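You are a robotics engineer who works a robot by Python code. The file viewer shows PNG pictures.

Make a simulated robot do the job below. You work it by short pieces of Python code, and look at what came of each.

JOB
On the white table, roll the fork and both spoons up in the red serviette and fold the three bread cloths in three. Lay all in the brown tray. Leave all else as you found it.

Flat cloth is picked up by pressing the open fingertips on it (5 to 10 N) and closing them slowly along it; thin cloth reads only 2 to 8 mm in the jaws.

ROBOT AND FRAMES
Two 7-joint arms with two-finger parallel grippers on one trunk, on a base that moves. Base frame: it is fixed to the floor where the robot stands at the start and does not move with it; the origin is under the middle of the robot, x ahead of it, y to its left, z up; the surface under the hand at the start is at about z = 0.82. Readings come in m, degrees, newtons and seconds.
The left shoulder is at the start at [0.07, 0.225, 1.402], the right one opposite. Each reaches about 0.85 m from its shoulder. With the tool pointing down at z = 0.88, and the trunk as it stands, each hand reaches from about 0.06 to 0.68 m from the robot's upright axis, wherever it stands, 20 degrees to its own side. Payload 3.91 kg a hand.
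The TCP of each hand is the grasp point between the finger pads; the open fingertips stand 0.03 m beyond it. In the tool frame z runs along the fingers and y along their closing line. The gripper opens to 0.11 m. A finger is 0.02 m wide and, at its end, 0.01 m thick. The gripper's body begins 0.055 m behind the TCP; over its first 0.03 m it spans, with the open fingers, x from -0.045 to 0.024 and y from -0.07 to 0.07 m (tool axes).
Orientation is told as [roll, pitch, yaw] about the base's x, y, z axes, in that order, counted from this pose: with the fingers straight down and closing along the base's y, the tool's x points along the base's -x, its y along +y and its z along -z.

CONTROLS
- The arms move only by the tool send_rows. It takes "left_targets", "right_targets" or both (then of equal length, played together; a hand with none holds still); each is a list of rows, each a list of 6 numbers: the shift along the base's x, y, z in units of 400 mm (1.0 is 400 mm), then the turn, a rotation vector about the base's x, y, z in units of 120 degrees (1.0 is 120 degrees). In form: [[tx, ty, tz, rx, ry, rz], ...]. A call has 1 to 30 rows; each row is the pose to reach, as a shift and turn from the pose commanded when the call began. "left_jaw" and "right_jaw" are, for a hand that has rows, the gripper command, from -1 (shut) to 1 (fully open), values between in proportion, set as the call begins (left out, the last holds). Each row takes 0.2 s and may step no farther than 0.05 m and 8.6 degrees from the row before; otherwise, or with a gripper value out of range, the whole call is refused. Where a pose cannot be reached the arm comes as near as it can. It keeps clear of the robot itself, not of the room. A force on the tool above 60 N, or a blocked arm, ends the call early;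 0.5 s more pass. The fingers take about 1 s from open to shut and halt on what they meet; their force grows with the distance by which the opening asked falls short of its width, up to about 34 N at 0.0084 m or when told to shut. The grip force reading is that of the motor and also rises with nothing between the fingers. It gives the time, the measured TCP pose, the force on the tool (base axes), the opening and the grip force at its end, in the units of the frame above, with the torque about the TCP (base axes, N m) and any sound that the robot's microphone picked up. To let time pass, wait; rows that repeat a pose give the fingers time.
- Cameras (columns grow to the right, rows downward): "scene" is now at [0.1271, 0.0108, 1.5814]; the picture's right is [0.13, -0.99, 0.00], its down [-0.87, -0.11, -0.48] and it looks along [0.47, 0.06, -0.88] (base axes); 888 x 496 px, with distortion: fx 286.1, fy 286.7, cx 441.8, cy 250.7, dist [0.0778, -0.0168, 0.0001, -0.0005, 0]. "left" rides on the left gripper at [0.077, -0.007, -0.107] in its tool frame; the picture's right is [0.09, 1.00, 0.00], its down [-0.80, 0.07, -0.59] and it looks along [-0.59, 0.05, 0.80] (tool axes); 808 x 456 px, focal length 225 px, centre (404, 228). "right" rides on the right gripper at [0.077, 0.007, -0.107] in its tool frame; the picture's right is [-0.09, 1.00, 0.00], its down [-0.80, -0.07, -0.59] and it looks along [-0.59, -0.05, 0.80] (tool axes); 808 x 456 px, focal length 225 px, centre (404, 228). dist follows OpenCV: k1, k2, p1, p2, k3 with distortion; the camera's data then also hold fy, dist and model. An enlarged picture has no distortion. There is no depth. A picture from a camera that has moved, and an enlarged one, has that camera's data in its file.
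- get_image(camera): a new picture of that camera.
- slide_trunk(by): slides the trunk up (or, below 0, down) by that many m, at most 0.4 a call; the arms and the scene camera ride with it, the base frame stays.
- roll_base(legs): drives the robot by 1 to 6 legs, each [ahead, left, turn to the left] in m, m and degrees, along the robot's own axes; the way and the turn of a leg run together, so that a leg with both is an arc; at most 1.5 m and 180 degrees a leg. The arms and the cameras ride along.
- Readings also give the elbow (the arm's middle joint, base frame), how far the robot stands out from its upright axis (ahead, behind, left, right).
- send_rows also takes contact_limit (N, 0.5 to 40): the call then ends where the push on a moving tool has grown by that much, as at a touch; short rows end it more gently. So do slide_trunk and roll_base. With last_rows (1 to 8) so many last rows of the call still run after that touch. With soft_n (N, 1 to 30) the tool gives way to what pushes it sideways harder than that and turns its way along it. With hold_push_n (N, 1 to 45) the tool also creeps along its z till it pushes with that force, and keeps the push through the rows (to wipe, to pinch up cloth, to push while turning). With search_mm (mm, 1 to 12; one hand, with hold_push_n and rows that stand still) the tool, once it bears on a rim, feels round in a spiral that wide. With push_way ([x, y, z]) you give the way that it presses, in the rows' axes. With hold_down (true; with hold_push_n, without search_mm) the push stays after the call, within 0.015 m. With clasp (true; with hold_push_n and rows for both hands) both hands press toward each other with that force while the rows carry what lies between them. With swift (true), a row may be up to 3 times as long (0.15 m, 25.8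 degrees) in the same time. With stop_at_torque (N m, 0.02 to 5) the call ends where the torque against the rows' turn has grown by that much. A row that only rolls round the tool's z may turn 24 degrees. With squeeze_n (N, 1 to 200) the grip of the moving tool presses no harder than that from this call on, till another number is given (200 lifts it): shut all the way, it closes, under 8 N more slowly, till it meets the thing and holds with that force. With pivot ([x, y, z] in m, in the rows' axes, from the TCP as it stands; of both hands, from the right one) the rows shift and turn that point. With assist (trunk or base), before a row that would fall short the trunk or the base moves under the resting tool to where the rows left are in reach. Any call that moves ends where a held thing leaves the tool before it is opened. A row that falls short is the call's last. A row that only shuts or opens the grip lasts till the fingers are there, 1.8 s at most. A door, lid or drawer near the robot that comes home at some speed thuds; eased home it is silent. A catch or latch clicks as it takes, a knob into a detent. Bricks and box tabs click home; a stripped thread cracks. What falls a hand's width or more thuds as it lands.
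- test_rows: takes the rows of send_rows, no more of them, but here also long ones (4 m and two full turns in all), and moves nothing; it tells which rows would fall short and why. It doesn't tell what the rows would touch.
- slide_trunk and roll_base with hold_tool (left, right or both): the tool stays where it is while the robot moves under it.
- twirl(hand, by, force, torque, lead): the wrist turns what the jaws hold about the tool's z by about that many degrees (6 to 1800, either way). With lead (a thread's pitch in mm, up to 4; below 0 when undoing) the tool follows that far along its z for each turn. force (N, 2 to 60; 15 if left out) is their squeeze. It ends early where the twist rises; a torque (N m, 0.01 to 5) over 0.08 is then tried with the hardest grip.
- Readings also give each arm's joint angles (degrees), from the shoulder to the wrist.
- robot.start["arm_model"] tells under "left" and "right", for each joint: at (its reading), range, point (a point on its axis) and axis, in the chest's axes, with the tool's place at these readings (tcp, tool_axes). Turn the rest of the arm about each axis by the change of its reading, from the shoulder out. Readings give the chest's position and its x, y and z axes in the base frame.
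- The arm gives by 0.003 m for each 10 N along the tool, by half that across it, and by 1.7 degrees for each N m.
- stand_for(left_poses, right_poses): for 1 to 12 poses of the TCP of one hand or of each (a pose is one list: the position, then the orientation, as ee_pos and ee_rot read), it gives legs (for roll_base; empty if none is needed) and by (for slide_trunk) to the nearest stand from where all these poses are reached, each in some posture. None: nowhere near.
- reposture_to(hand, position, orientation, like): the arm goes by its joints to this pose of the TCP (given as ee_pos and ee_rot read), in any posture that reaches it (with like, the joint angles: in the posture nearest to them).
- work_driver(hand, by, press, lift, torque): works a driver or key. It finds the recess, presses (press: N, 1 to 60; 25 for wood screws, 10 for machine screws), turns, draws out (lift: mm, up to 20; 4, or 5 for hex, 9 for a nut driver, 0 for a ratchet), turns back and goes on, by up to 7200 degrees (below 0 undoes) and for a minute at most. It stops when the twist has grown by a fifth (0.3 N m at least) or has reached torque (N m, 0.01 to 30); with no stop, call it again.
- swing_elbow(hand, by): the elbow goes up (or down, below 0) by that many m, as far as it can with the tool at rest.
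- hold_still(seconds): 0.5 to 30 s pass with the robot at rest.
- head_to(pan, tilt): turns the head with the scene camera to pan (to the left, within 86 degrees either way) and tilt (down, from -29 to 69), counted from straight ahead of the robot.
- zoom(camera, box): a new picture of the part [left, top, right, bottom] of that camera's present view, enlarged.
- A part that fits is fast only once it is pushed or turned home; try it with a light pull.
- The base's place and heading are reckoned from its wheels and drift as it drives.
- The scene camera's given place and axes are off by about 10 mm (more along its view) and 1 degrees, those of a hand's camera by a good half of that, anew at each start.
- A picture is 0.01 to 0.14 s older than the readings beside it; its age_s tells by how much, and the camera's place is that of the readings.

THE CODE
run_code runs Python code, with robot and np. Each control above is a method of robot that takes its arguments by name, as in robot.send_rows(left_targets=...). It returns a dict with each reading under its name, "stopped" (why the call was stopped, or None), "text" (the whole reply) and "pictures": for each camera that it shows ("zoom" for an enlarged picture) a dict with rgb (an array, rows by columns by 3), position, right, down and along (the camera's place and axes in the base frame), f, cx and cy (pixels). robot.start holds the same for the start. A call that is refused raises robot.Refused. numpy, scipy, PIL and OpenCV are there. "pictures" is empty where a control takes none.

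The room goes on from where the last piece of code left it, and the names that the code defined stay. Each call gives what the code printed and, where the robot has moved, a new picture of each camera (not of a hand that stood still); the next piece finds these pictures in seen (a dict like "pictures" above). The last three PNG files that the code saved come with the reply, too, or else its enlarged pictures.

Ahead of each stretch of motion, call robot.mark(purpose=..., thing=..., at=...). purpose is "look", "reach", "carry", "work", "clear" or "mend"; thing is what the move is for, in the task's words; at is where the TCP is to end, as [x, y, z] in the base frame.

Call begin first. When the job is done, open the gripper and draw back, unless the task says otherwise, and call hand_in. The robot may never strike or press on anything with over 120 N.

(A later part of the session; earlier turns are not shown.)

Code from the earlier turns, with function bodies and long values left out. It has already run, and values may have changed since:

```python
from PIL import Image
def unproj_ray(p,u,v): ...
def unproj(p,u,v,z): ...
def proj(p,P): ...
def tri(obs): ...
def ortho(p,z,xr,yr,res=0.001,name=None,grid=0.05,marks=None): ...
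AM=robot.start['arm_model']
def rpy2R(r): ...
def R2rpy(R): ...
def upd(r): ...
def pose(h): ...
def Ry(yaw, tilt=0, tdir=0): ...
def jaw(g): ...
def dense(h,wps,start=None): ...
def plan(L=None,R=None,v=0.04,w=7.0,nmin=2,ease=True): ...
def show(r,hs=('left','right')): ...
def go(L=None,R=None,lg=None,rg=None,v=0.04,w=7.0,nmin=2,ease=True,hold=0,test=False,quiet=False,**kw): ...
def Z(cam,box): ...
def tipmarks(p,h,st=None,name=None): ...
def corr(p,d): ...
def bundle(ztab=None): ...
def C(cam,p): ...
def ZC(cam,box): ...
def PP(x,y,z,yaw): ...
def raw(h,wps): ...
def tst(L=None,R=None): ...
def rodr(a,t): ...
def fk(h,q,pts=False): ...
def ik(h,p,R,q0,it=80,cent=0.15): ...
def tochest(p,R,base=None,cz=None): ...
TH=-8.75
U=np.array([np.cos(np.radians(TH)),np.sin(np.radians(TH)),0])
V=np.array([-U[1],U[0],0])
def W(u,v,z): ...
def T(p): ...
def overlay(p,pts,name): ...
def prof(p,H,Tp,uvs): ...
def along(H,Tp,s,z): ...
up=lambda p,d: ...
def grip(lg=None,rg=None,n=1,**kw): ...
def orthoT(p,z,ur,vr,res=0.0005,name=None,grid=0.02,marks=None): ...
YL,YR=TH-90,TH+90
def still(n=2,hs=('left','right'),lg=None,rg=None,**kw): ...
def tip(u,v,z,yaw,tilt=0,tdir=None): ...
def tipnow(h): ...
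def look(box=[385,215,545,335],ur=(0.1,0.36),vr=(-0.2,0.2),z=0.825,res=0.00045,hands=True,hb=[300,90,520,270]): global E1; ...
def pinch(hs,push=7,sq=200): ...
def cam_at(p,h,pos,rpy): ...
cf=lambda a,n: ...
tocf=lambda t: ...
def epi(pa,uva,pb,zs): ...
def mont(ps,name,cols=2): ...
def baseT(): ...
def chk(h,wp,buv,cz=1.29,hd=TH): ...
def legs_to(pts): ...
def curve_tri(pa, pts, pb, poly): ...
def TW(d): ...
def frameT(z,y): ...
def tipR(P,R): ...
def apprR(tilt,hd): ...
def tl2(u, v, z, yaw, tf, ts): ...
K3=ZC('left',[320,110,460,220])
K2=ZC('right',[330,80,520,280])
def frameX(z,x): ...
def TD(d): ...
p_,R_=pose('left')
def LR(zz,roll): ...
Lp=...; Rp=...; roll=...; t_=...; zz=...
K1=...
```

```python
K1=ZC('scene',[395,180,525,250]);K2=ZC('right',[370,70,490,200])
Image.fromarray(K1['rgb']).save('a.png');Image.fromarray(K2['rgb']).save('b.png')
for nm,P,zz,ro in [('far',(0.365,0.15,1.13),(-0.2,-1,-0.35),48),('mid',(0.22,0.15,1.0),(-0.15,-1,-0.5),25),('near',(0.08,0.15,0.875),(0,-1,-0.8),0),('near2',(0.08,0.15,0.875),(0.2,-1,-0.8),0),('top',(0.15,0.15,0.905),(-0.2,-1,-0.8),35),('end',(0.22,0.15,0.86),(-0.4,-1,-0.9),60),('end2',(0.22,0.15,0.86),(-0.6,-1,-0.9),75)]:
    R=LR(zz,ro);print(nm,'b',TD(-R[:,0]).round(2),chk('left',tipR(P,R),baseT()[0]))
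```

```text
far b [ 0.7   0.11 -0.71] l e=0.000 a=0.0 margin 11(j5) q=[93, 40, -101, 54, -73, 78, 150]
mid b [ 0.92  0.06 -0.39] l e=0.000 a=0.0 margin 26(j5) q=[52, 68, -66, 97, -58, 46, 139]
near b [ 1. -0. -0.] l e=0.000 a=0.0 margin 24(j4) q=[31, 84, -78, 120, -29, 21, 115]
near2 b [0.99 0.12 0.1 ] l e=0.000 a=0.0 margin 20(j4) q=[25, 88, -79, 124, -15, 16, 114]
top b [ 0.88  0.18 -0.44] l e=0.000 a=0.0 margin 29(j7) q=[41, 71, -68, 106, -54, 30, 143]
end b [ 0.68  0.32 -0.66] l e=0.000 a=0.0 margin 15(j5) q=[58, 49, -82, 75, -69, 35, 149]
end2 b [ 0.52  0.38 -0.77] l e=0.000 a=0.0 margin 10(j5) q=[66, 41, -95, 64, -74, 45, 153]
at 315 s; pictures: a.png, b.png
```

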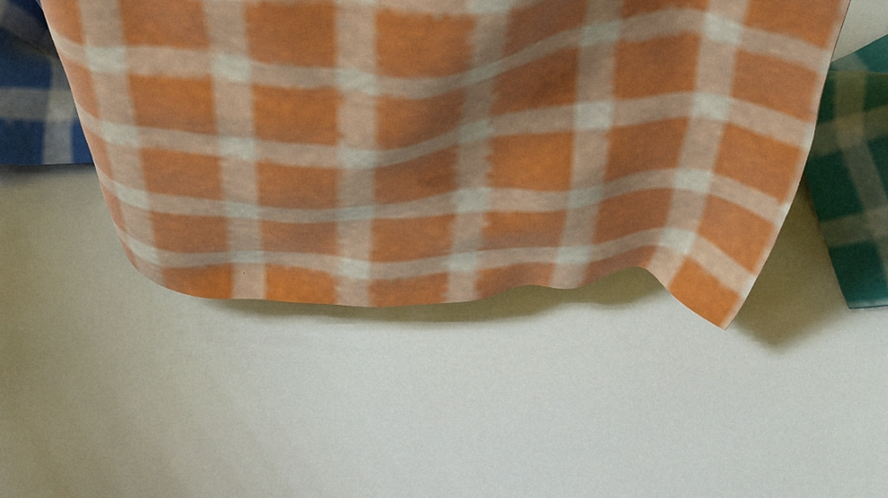

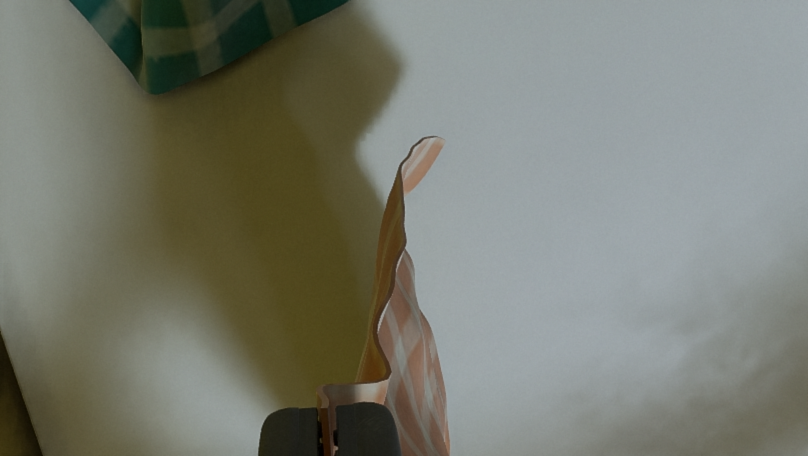

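```python
X,e=tri([(K1,726,328),(K2,444,139)]);print(T(X).round(4),e)
print(T(unproj(K1,350,306,0.832)).round(3),T(unproj(K1,140,272,0.835)).round(3))
print(tipnow('left'),tipnow('right'))
path=[(0.365,1.135,(-0.25,-1,-0.35),52,14),(0.35,1.112,(-0.22,-1,-0.35),48,14),(0.29,1.07,(-0.18,-1,-0.4),38,12),(0.20,0.985,(-0.1,-1,-0.55),22,12),(0.125,0.915,(0,-1,-0.7),8,10),(0.085,0.88,(0,-1,-0.8),0,10)]
Lp=[tipR((u,0.152,z+0.012),LR(zz,ro)) for u,z,zz,ro,t in path];Rp=[tl2(u,-0.086,z-0.003,YR,t,0) for u,z,zz,ro,t in path]
t_=tst(Lp,Rp)
```

```text
[ 0.3204 -0.091   0.8594] [array([0.2, 0.3]), array([-0.1,  0.2])]
[0.329 0.049 0.832] [0.332 0.131 0.835]
[0.3248 0.1497 1.1348] [ 0.3299 -0.0839  1.1301]
every row is in reach
at 315 s; pictures: scene
```

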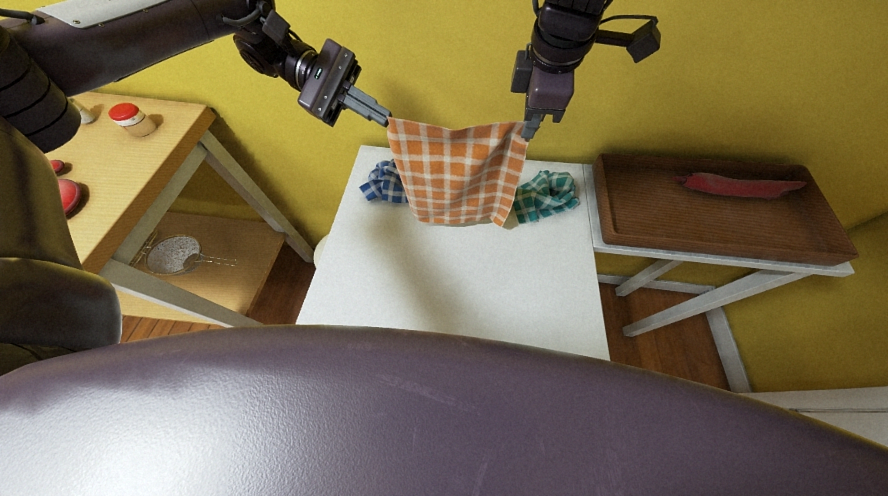

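```python
path=[(0.362,1.125,(-0.25,-1,-0.35),52,14),(0.352,1.098,(-0.22,-1,-0.35),48,14),(0.295,1.055,(-0.18,-1,-0.4),38,12),(0.205,0.975,(-0.1,-1,-0.55),22,12),(0.13,0.91,(0,-1,-0.7),8,10),(0.088,0.875,(0,-1,-0.8),0,10)]
Lp=[tipR((u,0.154,z+0.005),LR(zz,ro)) for u,z,zz,ro,t in path];Rp=[tl2(u,-0.087,z-0.003,YR,t,0) for u,z,zz,ro,t in path]
robot.mark(purpose='work',thing='orange bread cloth',at=list(W(0.088,0.035,0.9)))
r=go(Lp,Rp,v=0.025,w=6)
look(box=[350,190,570,340],ur=(0.04,0.42),vr=(-0.2,0.26),z=0.823,res=0.0005,hands=False)
```

```text
t=319.0 stopped=None
  left [0.4107, 0.3134, 0.8989] [-51.7, 0.2, -8.2] F[1.1, -0.2, 1.3] gap 0.0019 grip 34.0 q[49, 84, -95, 119, -28, 23, 117]
  right [0.3656, 0.0533, 0.9011] [-10.1, 0.1, 81.1] F[2.2, 2.7, 0.6] gap 0.0019 grip 33.9 q[99, 14, -129, 129, -59, -25, 109]
  >> left joints allow a turn about the tool's z of: [290.0, -50.0] | right joints allow a turn about the tool's z of: [70.0, -290.0] (13s real)
at 319 s; pictures: scene, right, left, o1.png
```

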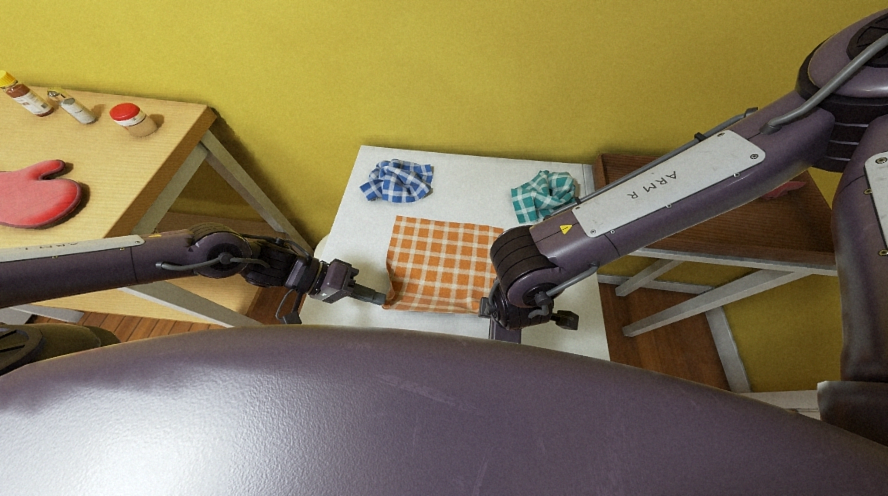

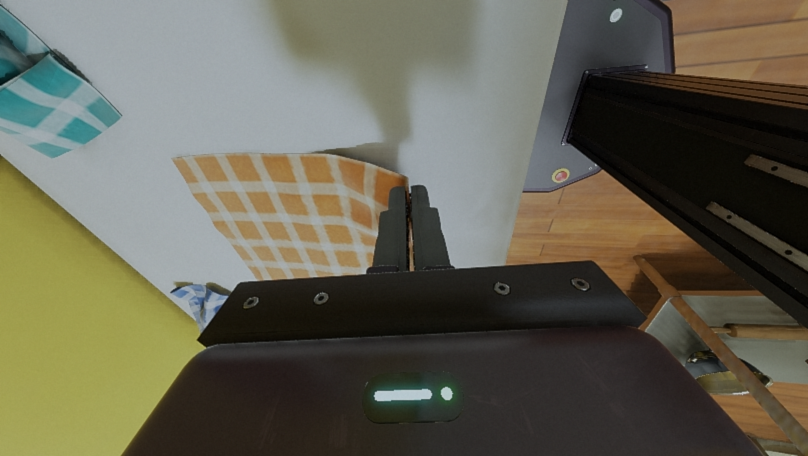

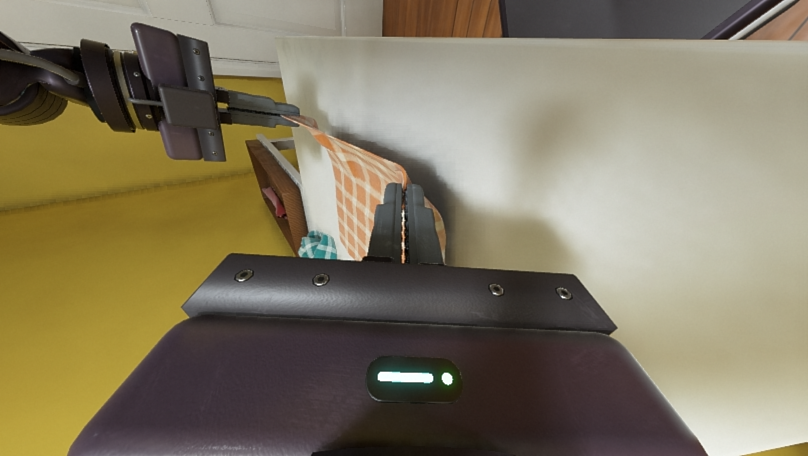

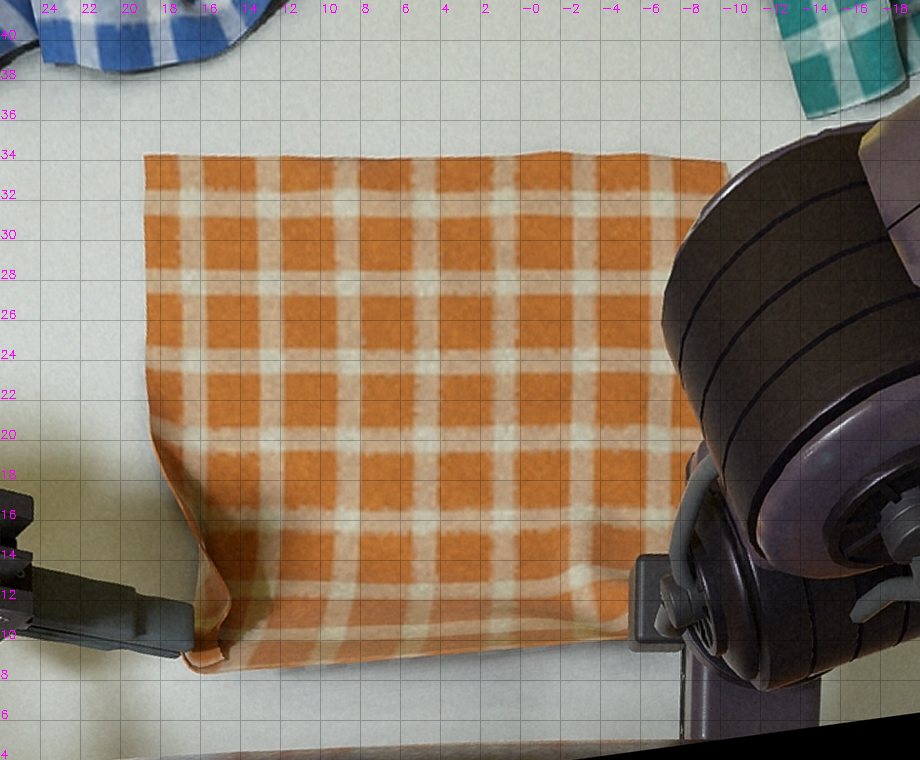

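```python
path=[(0.125,0.888,(-0.12,-1,-0.8),20,-2),(0.165,0.886,(-0.3,-1,-0.8),42,-15),(0.20,0.866,(-0.48,-1,-0.85),62,-28),(0.223,0.840,(-0.6,-1,-0.9),75,-36)]
Lp=[tipR((u-0.004*k/3,0.153,z+0.005+0.002*k),LR(zz,ro)) for k,(u,z,zz,ro,t) in enumerate(path)];Rp=[tl2(u,-0.086,z,YR,t,0) for u,z,zz,ro,t in path]
t_=tst(Lp,Rp)
if 'every row' in t_['text']:
    robot.mark(purpose='work',thing='orange bread cloth',at=list(W(0.222,0.035,0.865)))
    r=go(Lp,Rp,v=0.018,w=6)
    look(box=[350,190,570,340],ur=(0.08,0.38),vr=(-0.16,0.24),z=0.826,res=0.00045)
```

```text
every row is in reach
t=322.9 stopped=None
  left [0.5541, 0.2892, 0.8686] [-18.3, 49.8, 26.6] F[1.1, 1.5, 1.9] gap 0.0015 grip 34.0 q[68, 40, -98, 63, -72, 46, 152]
  right [0.5229, 0.0302, 0.8645] [36.1, 0.0, 81.4] F[1.8, 1.9, 3.7] gap 0.0019 grip 33.5 q[87, -5, -141, 52, -67, 58, 53]
  >> left joints allow a turn about the tool's z of: [360.0, -20.0] | right joints allow a turn about the tool's z of: [130.0, -230.0] (15s real)
at 323 s; pictures: scene, right, left, o1.png, a.png, b.png
```

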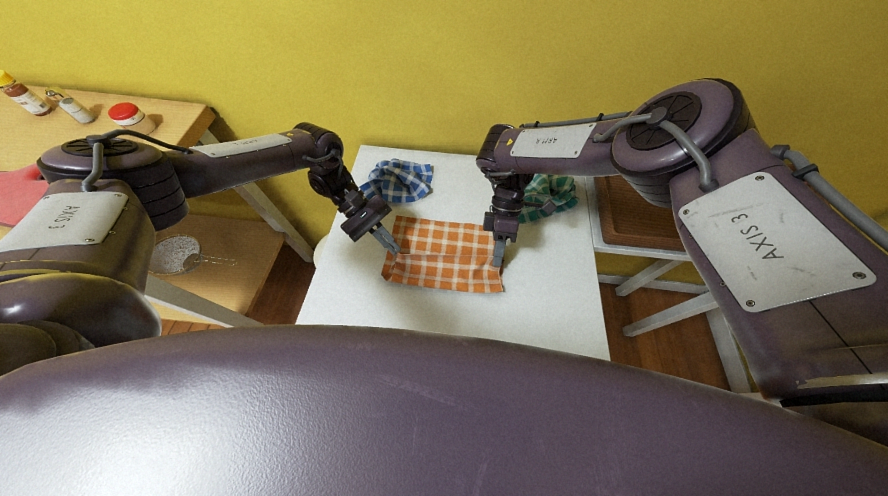

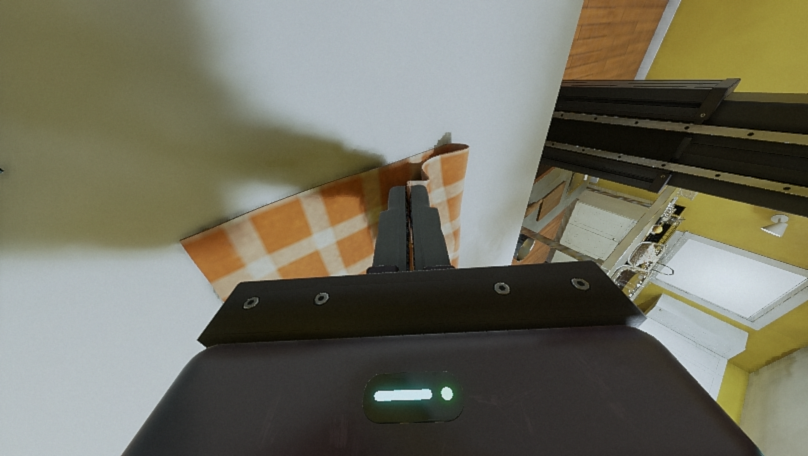

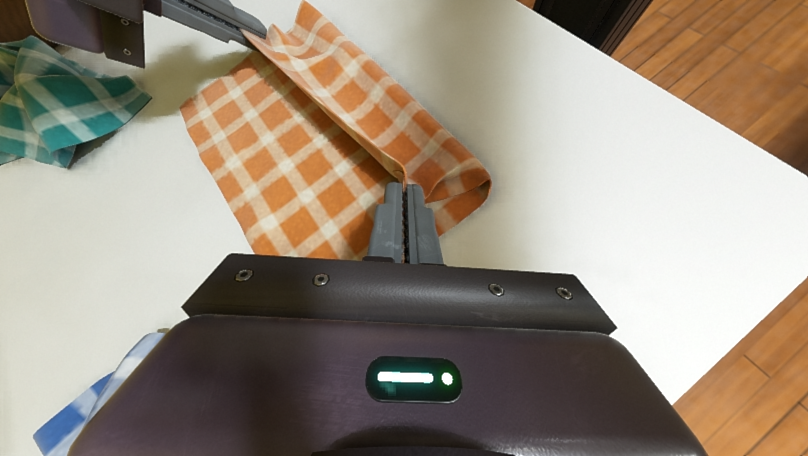

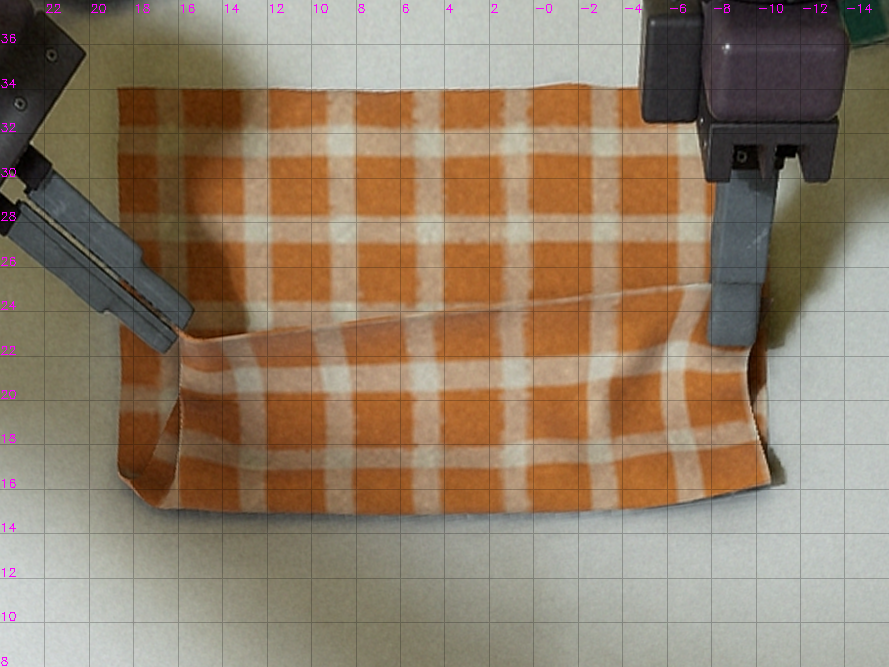

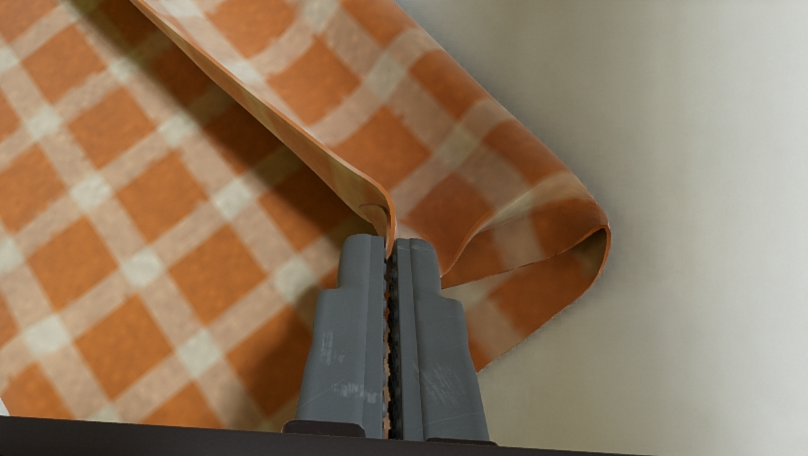

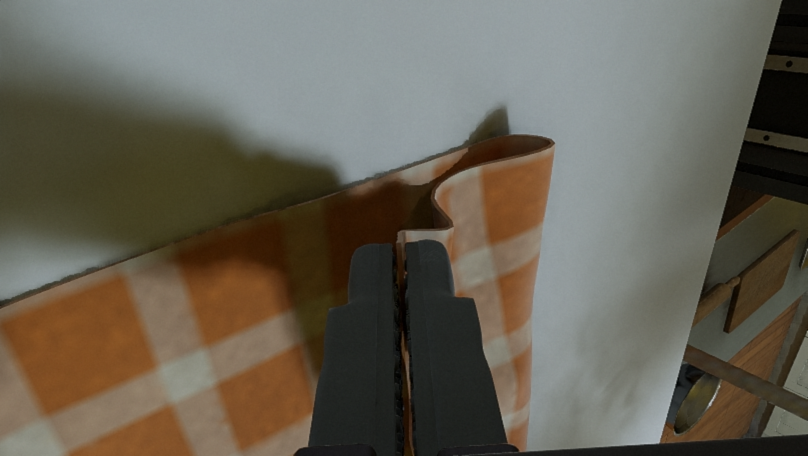

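```python
robot.mark(purpose='clear',thing='orange bread cloth',at=list(W(0.25,0.05,0.88)))
RLend=LR((-0.6,-1,-0.9),75)
r=go([tipR((0.222,0.158,0.853),RLend)],[tl2(0.227,-0.086,0.838,YR,-36,0)],lg=0.028,rg=0.024,nmin=2,hold=2)
Image.fromarray(Z('left',[300,90,520,270])['rgb']).save('a.png')
Lp=[tipR((0.232,0.18,0.85),RLend),tipR((0.245,0.205,0.855),RLend),tipR((0.275,0.21,0.90),LR((-0.2,-0.5,-1),10)),tl2(0.31,0.19,0.90,YL+35,0,-5),tip(0.318,0.178,0.88,YL)]
Rp=[tl2(0.24,-0.088,0.838,YR,-36,0),tl2(0.256,-0.09,0.845,YR,-36,0),tl2(0.285,-0.095,0.885,YR,-20,0),tl2(0.308,-0.094,0.89,YR,-8,0),tip(0.315,-0.092,0.88,YR)]
t_=tst(Lp,Rp)
if 'every row' in t_['text']:
    robot.mark(purpose='reach',thing='orange bread cloth, far corners',at=list(W(0.317,0.043,0.853)))
    r=go(Lp,Rp,v=0.02,w=7.5)
    look(box=[350,190,570,340],ur=(0.08,0.38),vr=(-0.16,0.24),z=0.824,res=0.00045,hands=False)
```

```text
t=324.4 stopped=None
  left [0.5572, 0.292, 0.872] [-17.9, 50.3, 26.9] F[1.6, 1.7, 2.3] gap 0.0277 grip 0.1 q[68, 40, -98, 62, -74, 47, 152]
  right [0.5278, 0.03, 0.8621] [36.1, 0.1, 81.4] F[0.3, 2.9, 2.2] gap 0.0239 grip 0.1 q[86, -7, -143, 49, -67, 60, 53]
  >> left joints allow a turn about the tool's z of: [360.0, -20.0] | right joints allow a turn about the tool's z of: [130.0, -230.0] (5s real)
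right hand would fall short: row 2 (row 2: joint 3 at its end (1 is at the shoulder); short by 0.018 m and 0.0 degrees; another posture of the arm reaches the last pose; with assist the robot looks for a place from which the rows are in reach)
at 324 s; pictures: scene, right, left, a.png
```

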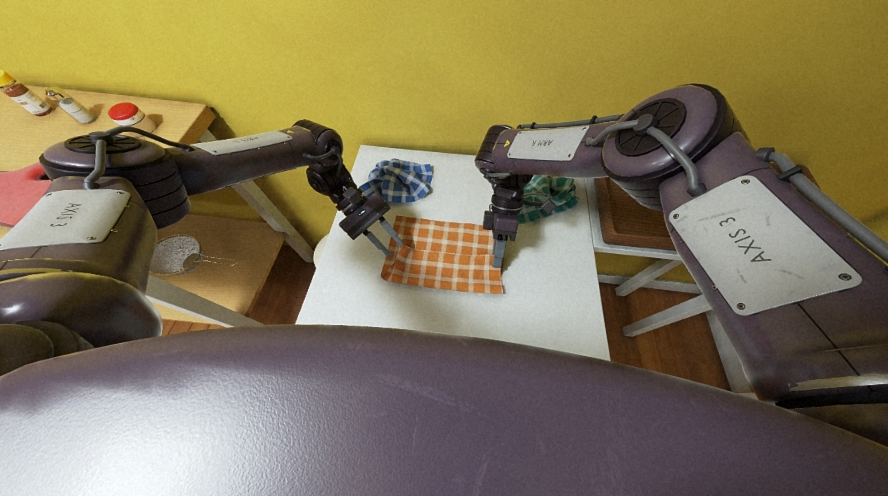

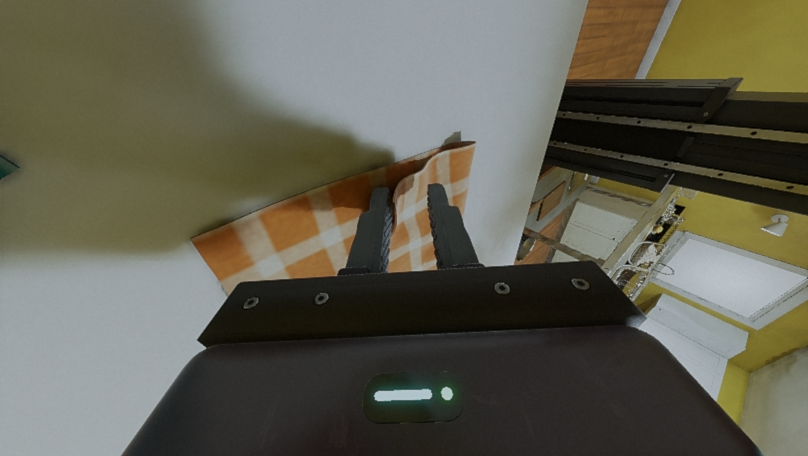

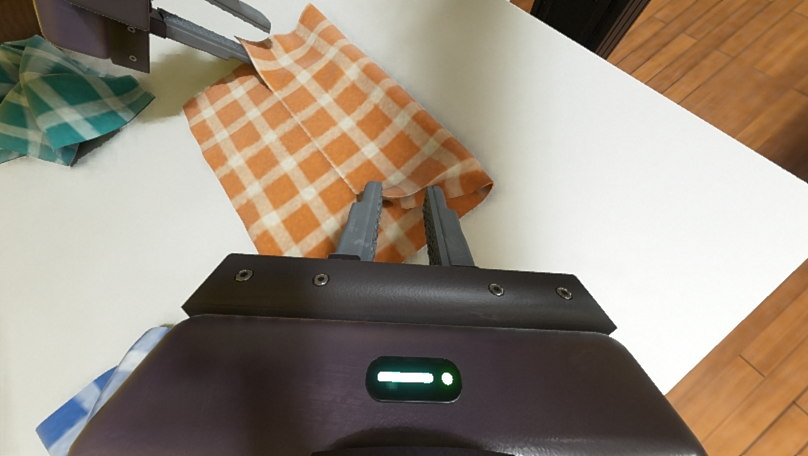

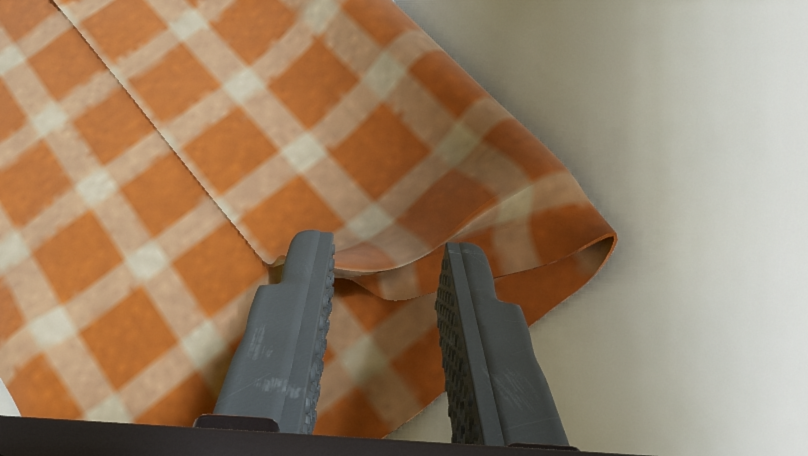

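```python
K1=ZC('scene',[370,225,450,295]);K3=ZC('left',[340,140,500,260])
Image.fromarray(K1['rgb']).save('a.png');Image.fromarray(K3['rgb']).save('b.png')
orthoT(K1,0.826,(0.13,0.28),(0.06,0.22),res=0.0002,name='o1.png',grid=0.01)
```

```text
at 324 s; pictures: a.png, b.png, o1.png
```

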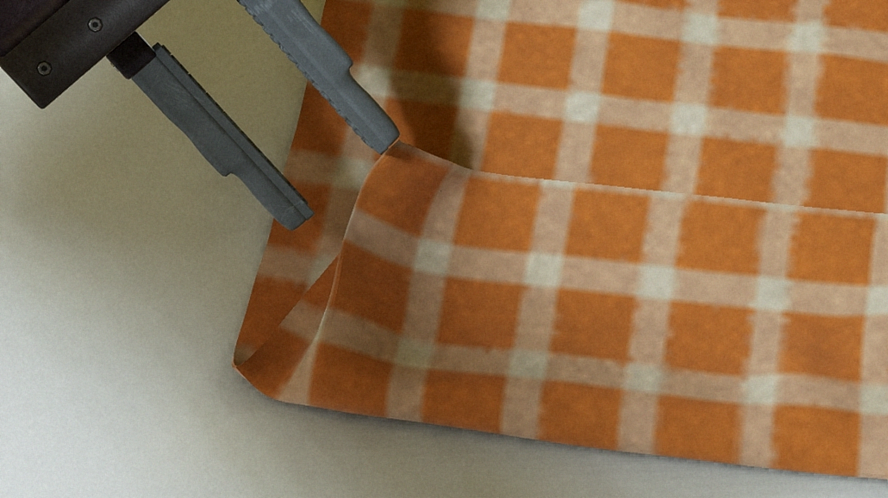

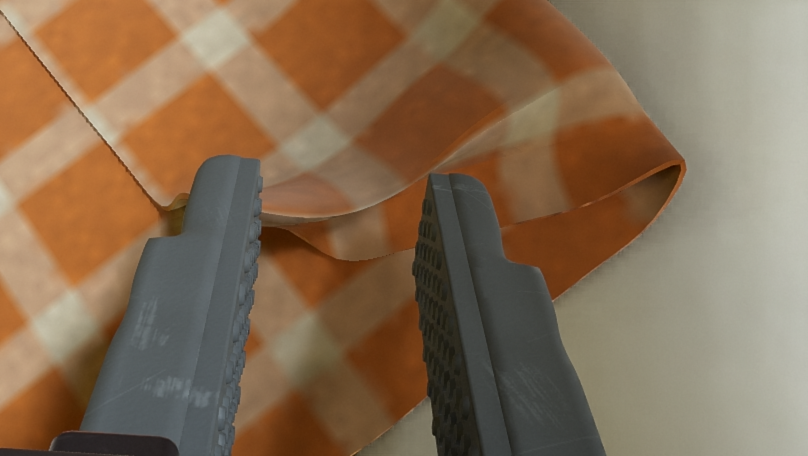

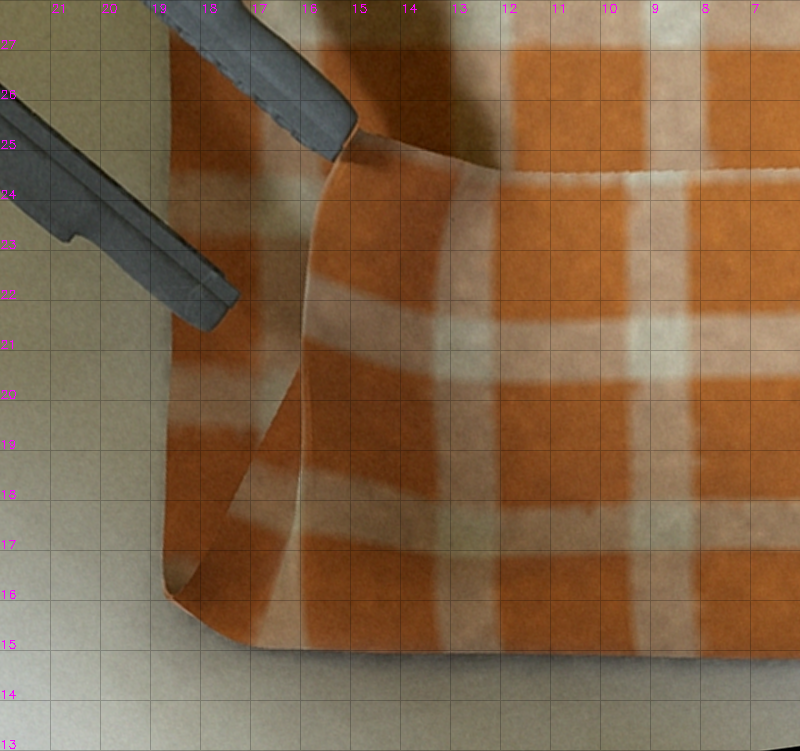

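```python
X,e=tri([(K1,398,141),(K3,222,200)]);print(T(X).round(4),e)
epi(K1,(352,208),K3,[0.83,0.835,0.84,0.845])
epi(K1,(470,170),K3,[0.822,0.826,0.83])
Rq=[tl2(0.238,-0.088,0.838,YR,-32,0),tl2(0.256,-0.09,0.843,YR,-28,0),tl2(0.285,-0.12,0.885,YR,-14,0),tl2(0.30,-0.16,0.91,YR,0,0)]
Lq=[tipR((0.226,0.16,0.86),RLend),tipR((0.228,0.156,0.872),LR((-0.3,-0.5,-1),40)),tl2(0.228,0.151,0.862,TH,-3,-6),tl2(0.228,0.150,0.828,TH,0,0)]
for ts in (45,35):
    L3=[tl2(0.228,0.153,0.848,TH,0,ts*0.4),tl2(0.228,0.166,0.848,TH,0,ts),tl2(0.228,0.164,0.832,TH,0,ts)]
    t_=tst(Lq+L3,Rq+[Rq[-1]]*3)
```

```text
[0.2379 0.1418 0.8556] [array([-0.7,  0.5]), array([-1.4, -0.1])]
   z 0.83 [0.223 0.158] [355. 265.]
   z 0.835 [0.221 0.157] [358. 244.]
   z 0.84 [0.218 0.156] [361. 223.]
   z 0.845 [0.216 0.154] [364. 201.]
   z 0.822 [0.248 0.121] [175. 225.]
   z 0.826 [0.246 0.121] [174. 210.]
   z 0.83 [0.244 0.12 ] [174. 194.]
every row is in reach
every row is in reach
at 324 s; pictures: scene
```

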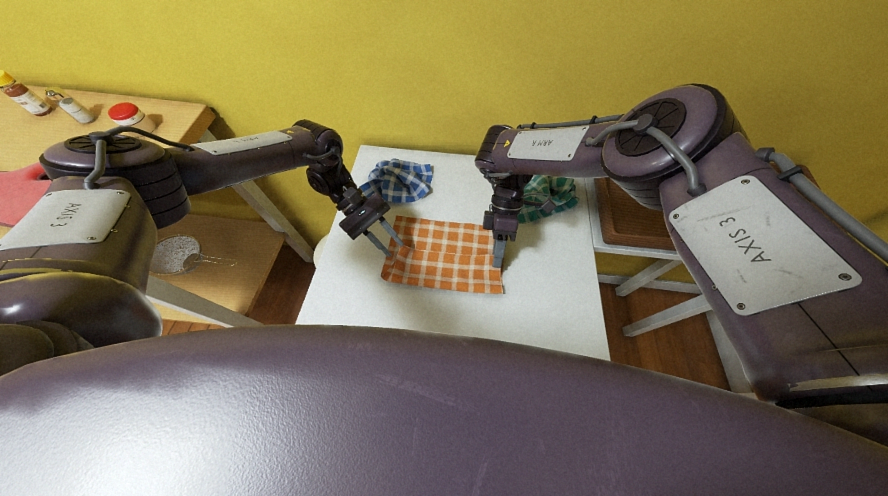

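```python
robot.mark(purpose='mend',thing='orange bread cloth, curled corner',at=list(W(0.226,0.15,0.86)))
Lq=[tipR((0.229,0.172,0.858),RLend),tipR((0.232,0.172,0.872),LR((-0.35,-0.6,-1),50)),tl2(0.229,0.158,0.874,TH,-6,-10),tl2(0.227,0.152,0.868,TH,0,0)]
r=go(Lq,Rq,rg=0.034,v=0.02,w=7.5)
K1=ZC('scene',[370,225,450,295]);K3=ZC('left',[300,70,520,270])
Image.fromarray(K3['rgb']).save('b.png');Image.fromarray(K1['rgb']).save('a.png')
look(box=[350,190,570,340],ur=(0.08,0.38),vr=(-0.16,0.24),z=0.824,res=0.00045,hands=False)
```

```text
t=328.1 stopped=None
  left [0.5449, 0.2678, 0.8979] [-0.5, -0.2, -8.9] F[2.0, 2.2, 0.0] gap 0.0277 grip 0.1 q[84, 41, -107, 104, -70, -9, 152]
  right [0.5686, -0.0532, 0.9399] [0.2, -0.5, 81.3] F[1.5, 0.3, 0.6] gap 0.0338 grip 0.1 q[103, 28, -125, 92, -60, 11, 64]
  >> left joints allow a turn about the tool's z of: [340.0, -20.0] | right joints allow a turn about the tool's z of: [120.0, -240.0] (5s real)
at 328 s; pictures: scene, right, left, b.png, a.png, o1.png
```

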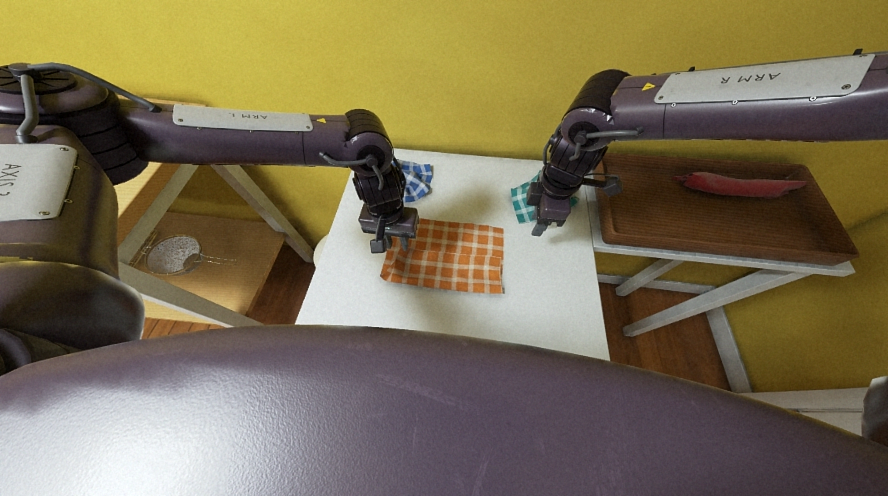

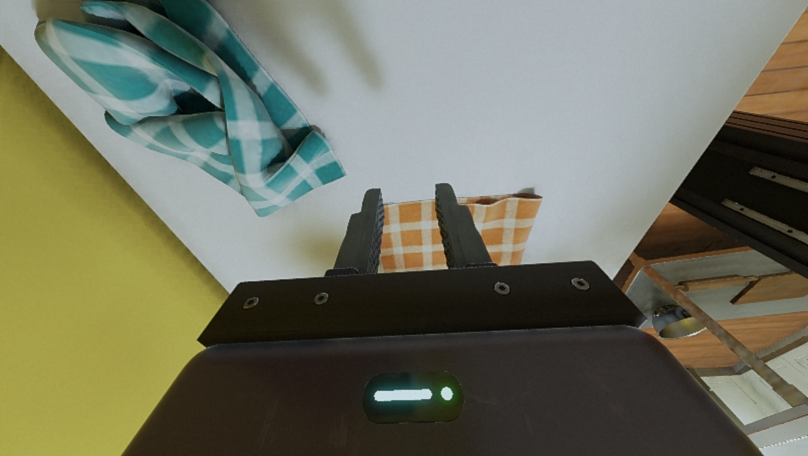

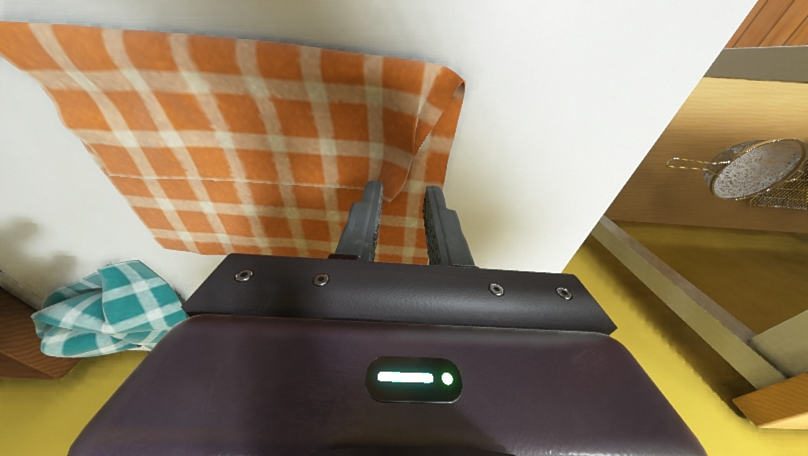

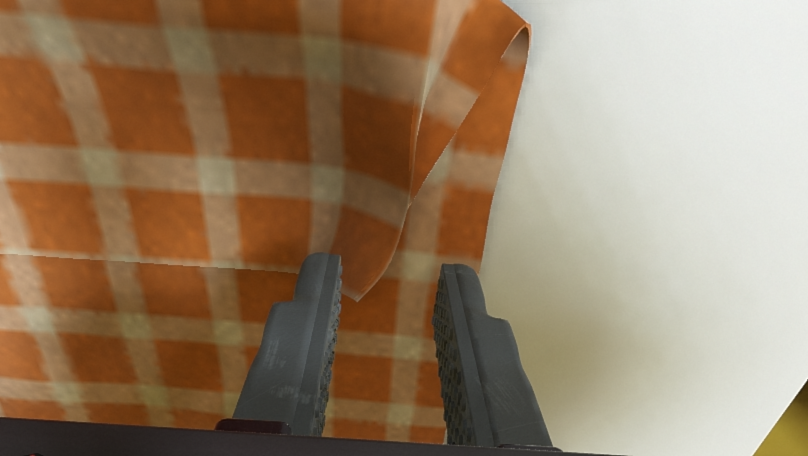

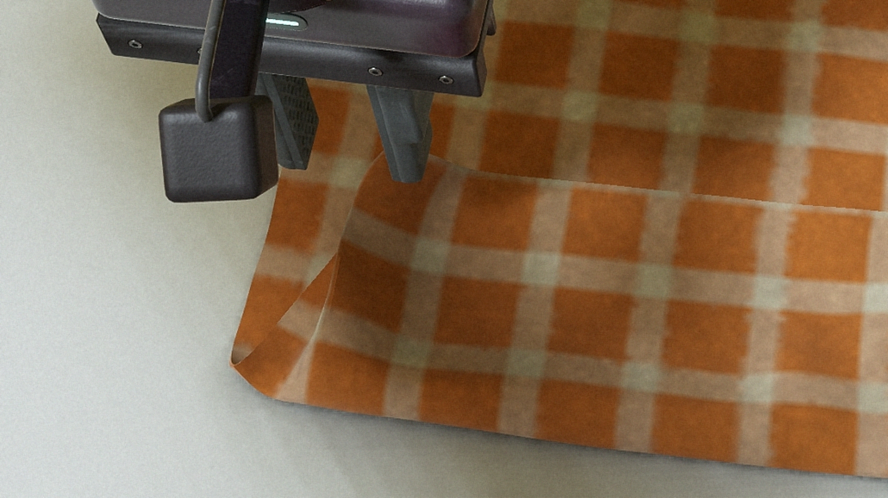

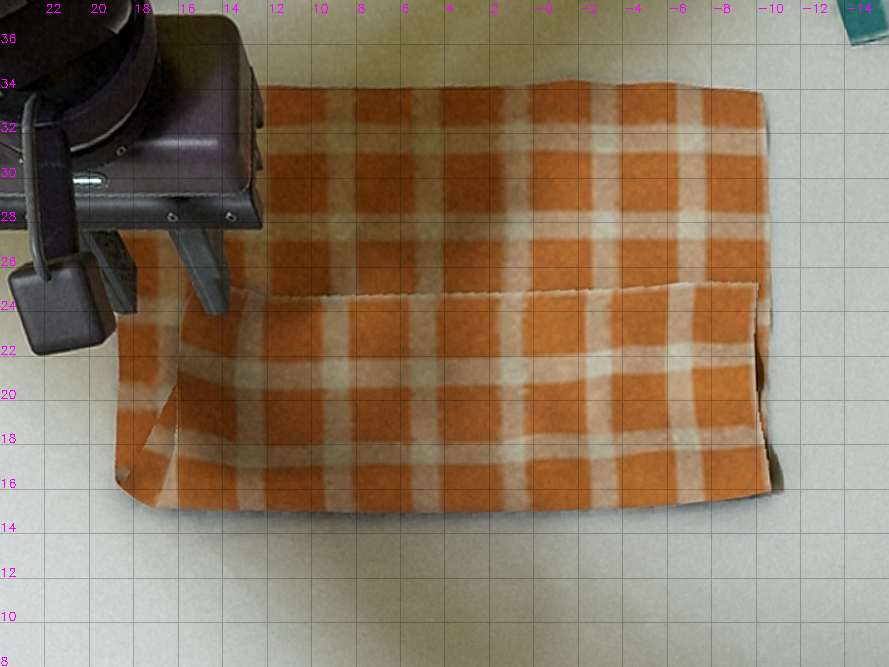

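```python
for a,b in [((398,144),(358,300)),((352,208),(402,232)),((346,232),(409,203)),((335,262),(414,160))]:
    X,e=tri([(K1,*a),(K3,*b)]);print(T(X).round(4),e)
epi(K3,(358,300),K1,[0.83,0.84,0.85])
epi(K3,(402,232),K1,[0.83,0.84,0.85])
```

```text
[0.2405 0.1421 0.8502] [array([-0.3, -2.5]), array([-0.3, -2.4])]
[0.2209 0.1558 0.8358] [array([ 0.8, -2. ]), array([ 0.8, -2. ])]
[0.2129 0.1572 0.8312] [array([-0.1, -0.2]), array([ 0.1, -0.1])]
[0.1964 0.1564 0.8407] [array([-1.1,  0.6]), array([-1. ,  0.9])]
   z 0.83 [0.253 0.142] [413. 138.]
   z 0.84 [0.247 0.142] [406. 139.]
   z 0.85 [0.242 0.142] [398. 139.]
   z 0.83 [0.224 0.156] [357. 206.]
   z 0.84 [0.22  0.155] [352. 203.]
   z 0.85 [0.216 0.155] [346. 201.]
at 328 s; pictures: none, as the robot has not moved
```

```python
r=go([tl2(0.226,0.150,0.831,TH,0,0)],None,v=0.02)
r=grip(lg=0,squeeze_n=200)
Image.fromarray(Z('left',[300,70,520,270])['rgb']).save('c.png')
if r['left_finger_gap']>0.0008:
    r=go([tl2(0.226,0.152,0.846,TH,0,15),tl2(0.226,0.160,0.848,TH,0,42)],None,v=0.02,w=7.5)
    K1=ZC('scene',[370,225,450,295]);K3=ZC('left',[300,70,520,270])
    Image.fromarray(K3['rgb']).save('b.png');Image.fromarray(K1['rgb']).save('a.png')
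```

```text
t=329.0 stopped=None
  left [0.5444, 0.2655, 0.8614] [0.0, 0.0, -8.9] F[-0.6, 1.5, 0.0] gap 0.0277 grip 0.2 q[80, 38, -108, 99, -67, -12, 149]
  >> left joints allow a turn about the tool's z of: [330.0, -30.0] (1s real)
t=330.2 stopped=None
  left [0.5443, 0.2651, 0.8613] [-0.1, 0.0, -8.4] F[-0.4, 1.7, 2.6] gap 0.0027 grip 33.6 q[80, 38, -108, 99, -67, -12, 150]
t=332.6 stopped=None
  left [0.5426, 0.2563, 0.8699] [42.2, 0.1, -8.9] F[1.9, -0.6, 1.6] gap 0.0023 grip 33.8 q[90, -9, -139, 77, -84, 8, 174]
  >> left joints allow a turn about the tool's z of: [340.0, 0.0] (7s real)
at 333 s; pictures: scene, left, c.png, b.png, a.png
```

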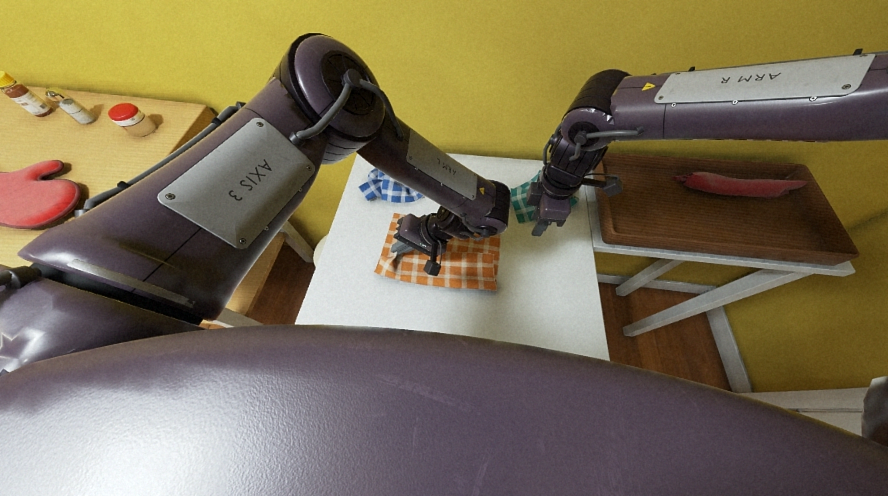

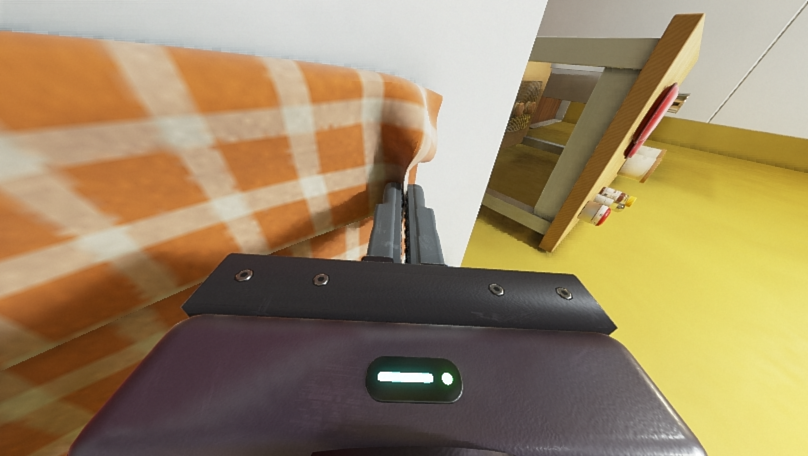

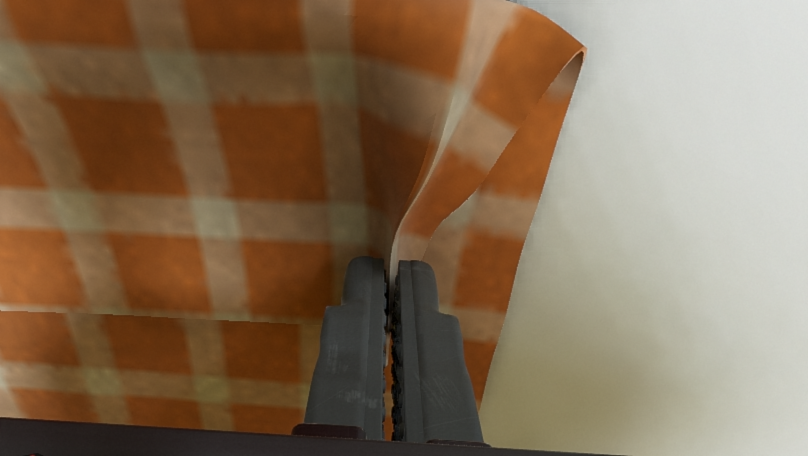

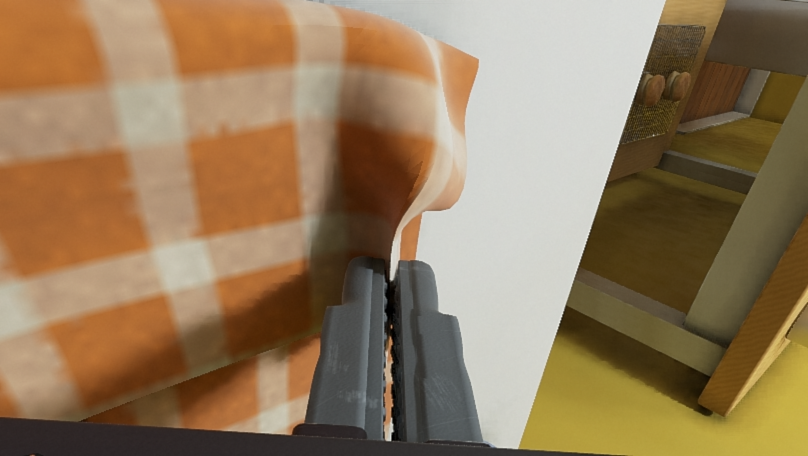

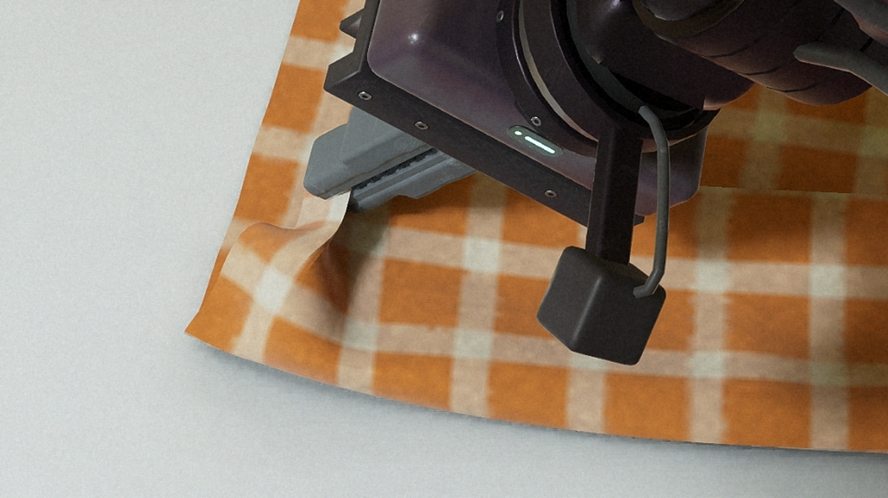

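```python
r=go([tl2(0.226,0.158,0.847,TH,0,42)],None,lg=0.024,nmin=2,hold=2)
Image.fromarray(Z('scene',[370,225,450,295])['rgb']).save('c.png')
Lq=[tl2(0.228,0.158,0.868,TH,0,32),tl2(0.26,0.175,0.895,YL+60,0,12),tl2(0.30,0.195,0.895,YL+20,0,0),tip(0.32,0.195,0.885,YL)]
Rq=[tip(0.302,-0.15,0.91,YR),tip(0.305,-0.13,0.905,YR),tip(0.31,-0.10,0.895,YR),tip(0.315,-0.08,0.885,YR)]
robot.mark(purpose='reach',thing='orange bread cloth, far corners',at=list(W(0.318,0.055,0.853)))
r=go(Lq,Rq,v=0.025,w=7.8)
look(box=[340,190,560,340],ur=(0.08,0.38),vr=(-0.16,0.24),z=0.824,res=0.00045,hands=False)
```

```text
t=333.6 stopped=None
  left [0.5426, 0.2542, 0.8694] [42.3, 0.2, -8.9] F[2.7, 0.7, 2.2] gap 0.0243 grip 0.0 q[90, -10, -139, 76, -84, 8, 173]
  >> left joints allow a turn about the tool's z of: [340.0, 0.0] (2s real)
t=337.7 stopped=None
  left [0.6441, 0.2959, 0.9152] [0.0, -0.1, -98.7] F[0.1, 2.5, 1.7] gap 0.0243 grip 0.0 q[99, 32, -125, 86, -60, 10, 54]
  right [0.599, 0.0277, 0.9154] [-0.3, 0.1, 81.3] F[0.4, -0.2, 1.3] gap 0.0338 grip 0.1 q[97, 12, -122, 79, -60, 11, 68]
  >> left joints allow a turn about the tool's z of: [230.0, -130.0] | right joints allow a turn about the tool's z of: [120.0, -250.0] (3s real)
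at 338 s; pictures: scene, right, left, c.png, o1.png
```

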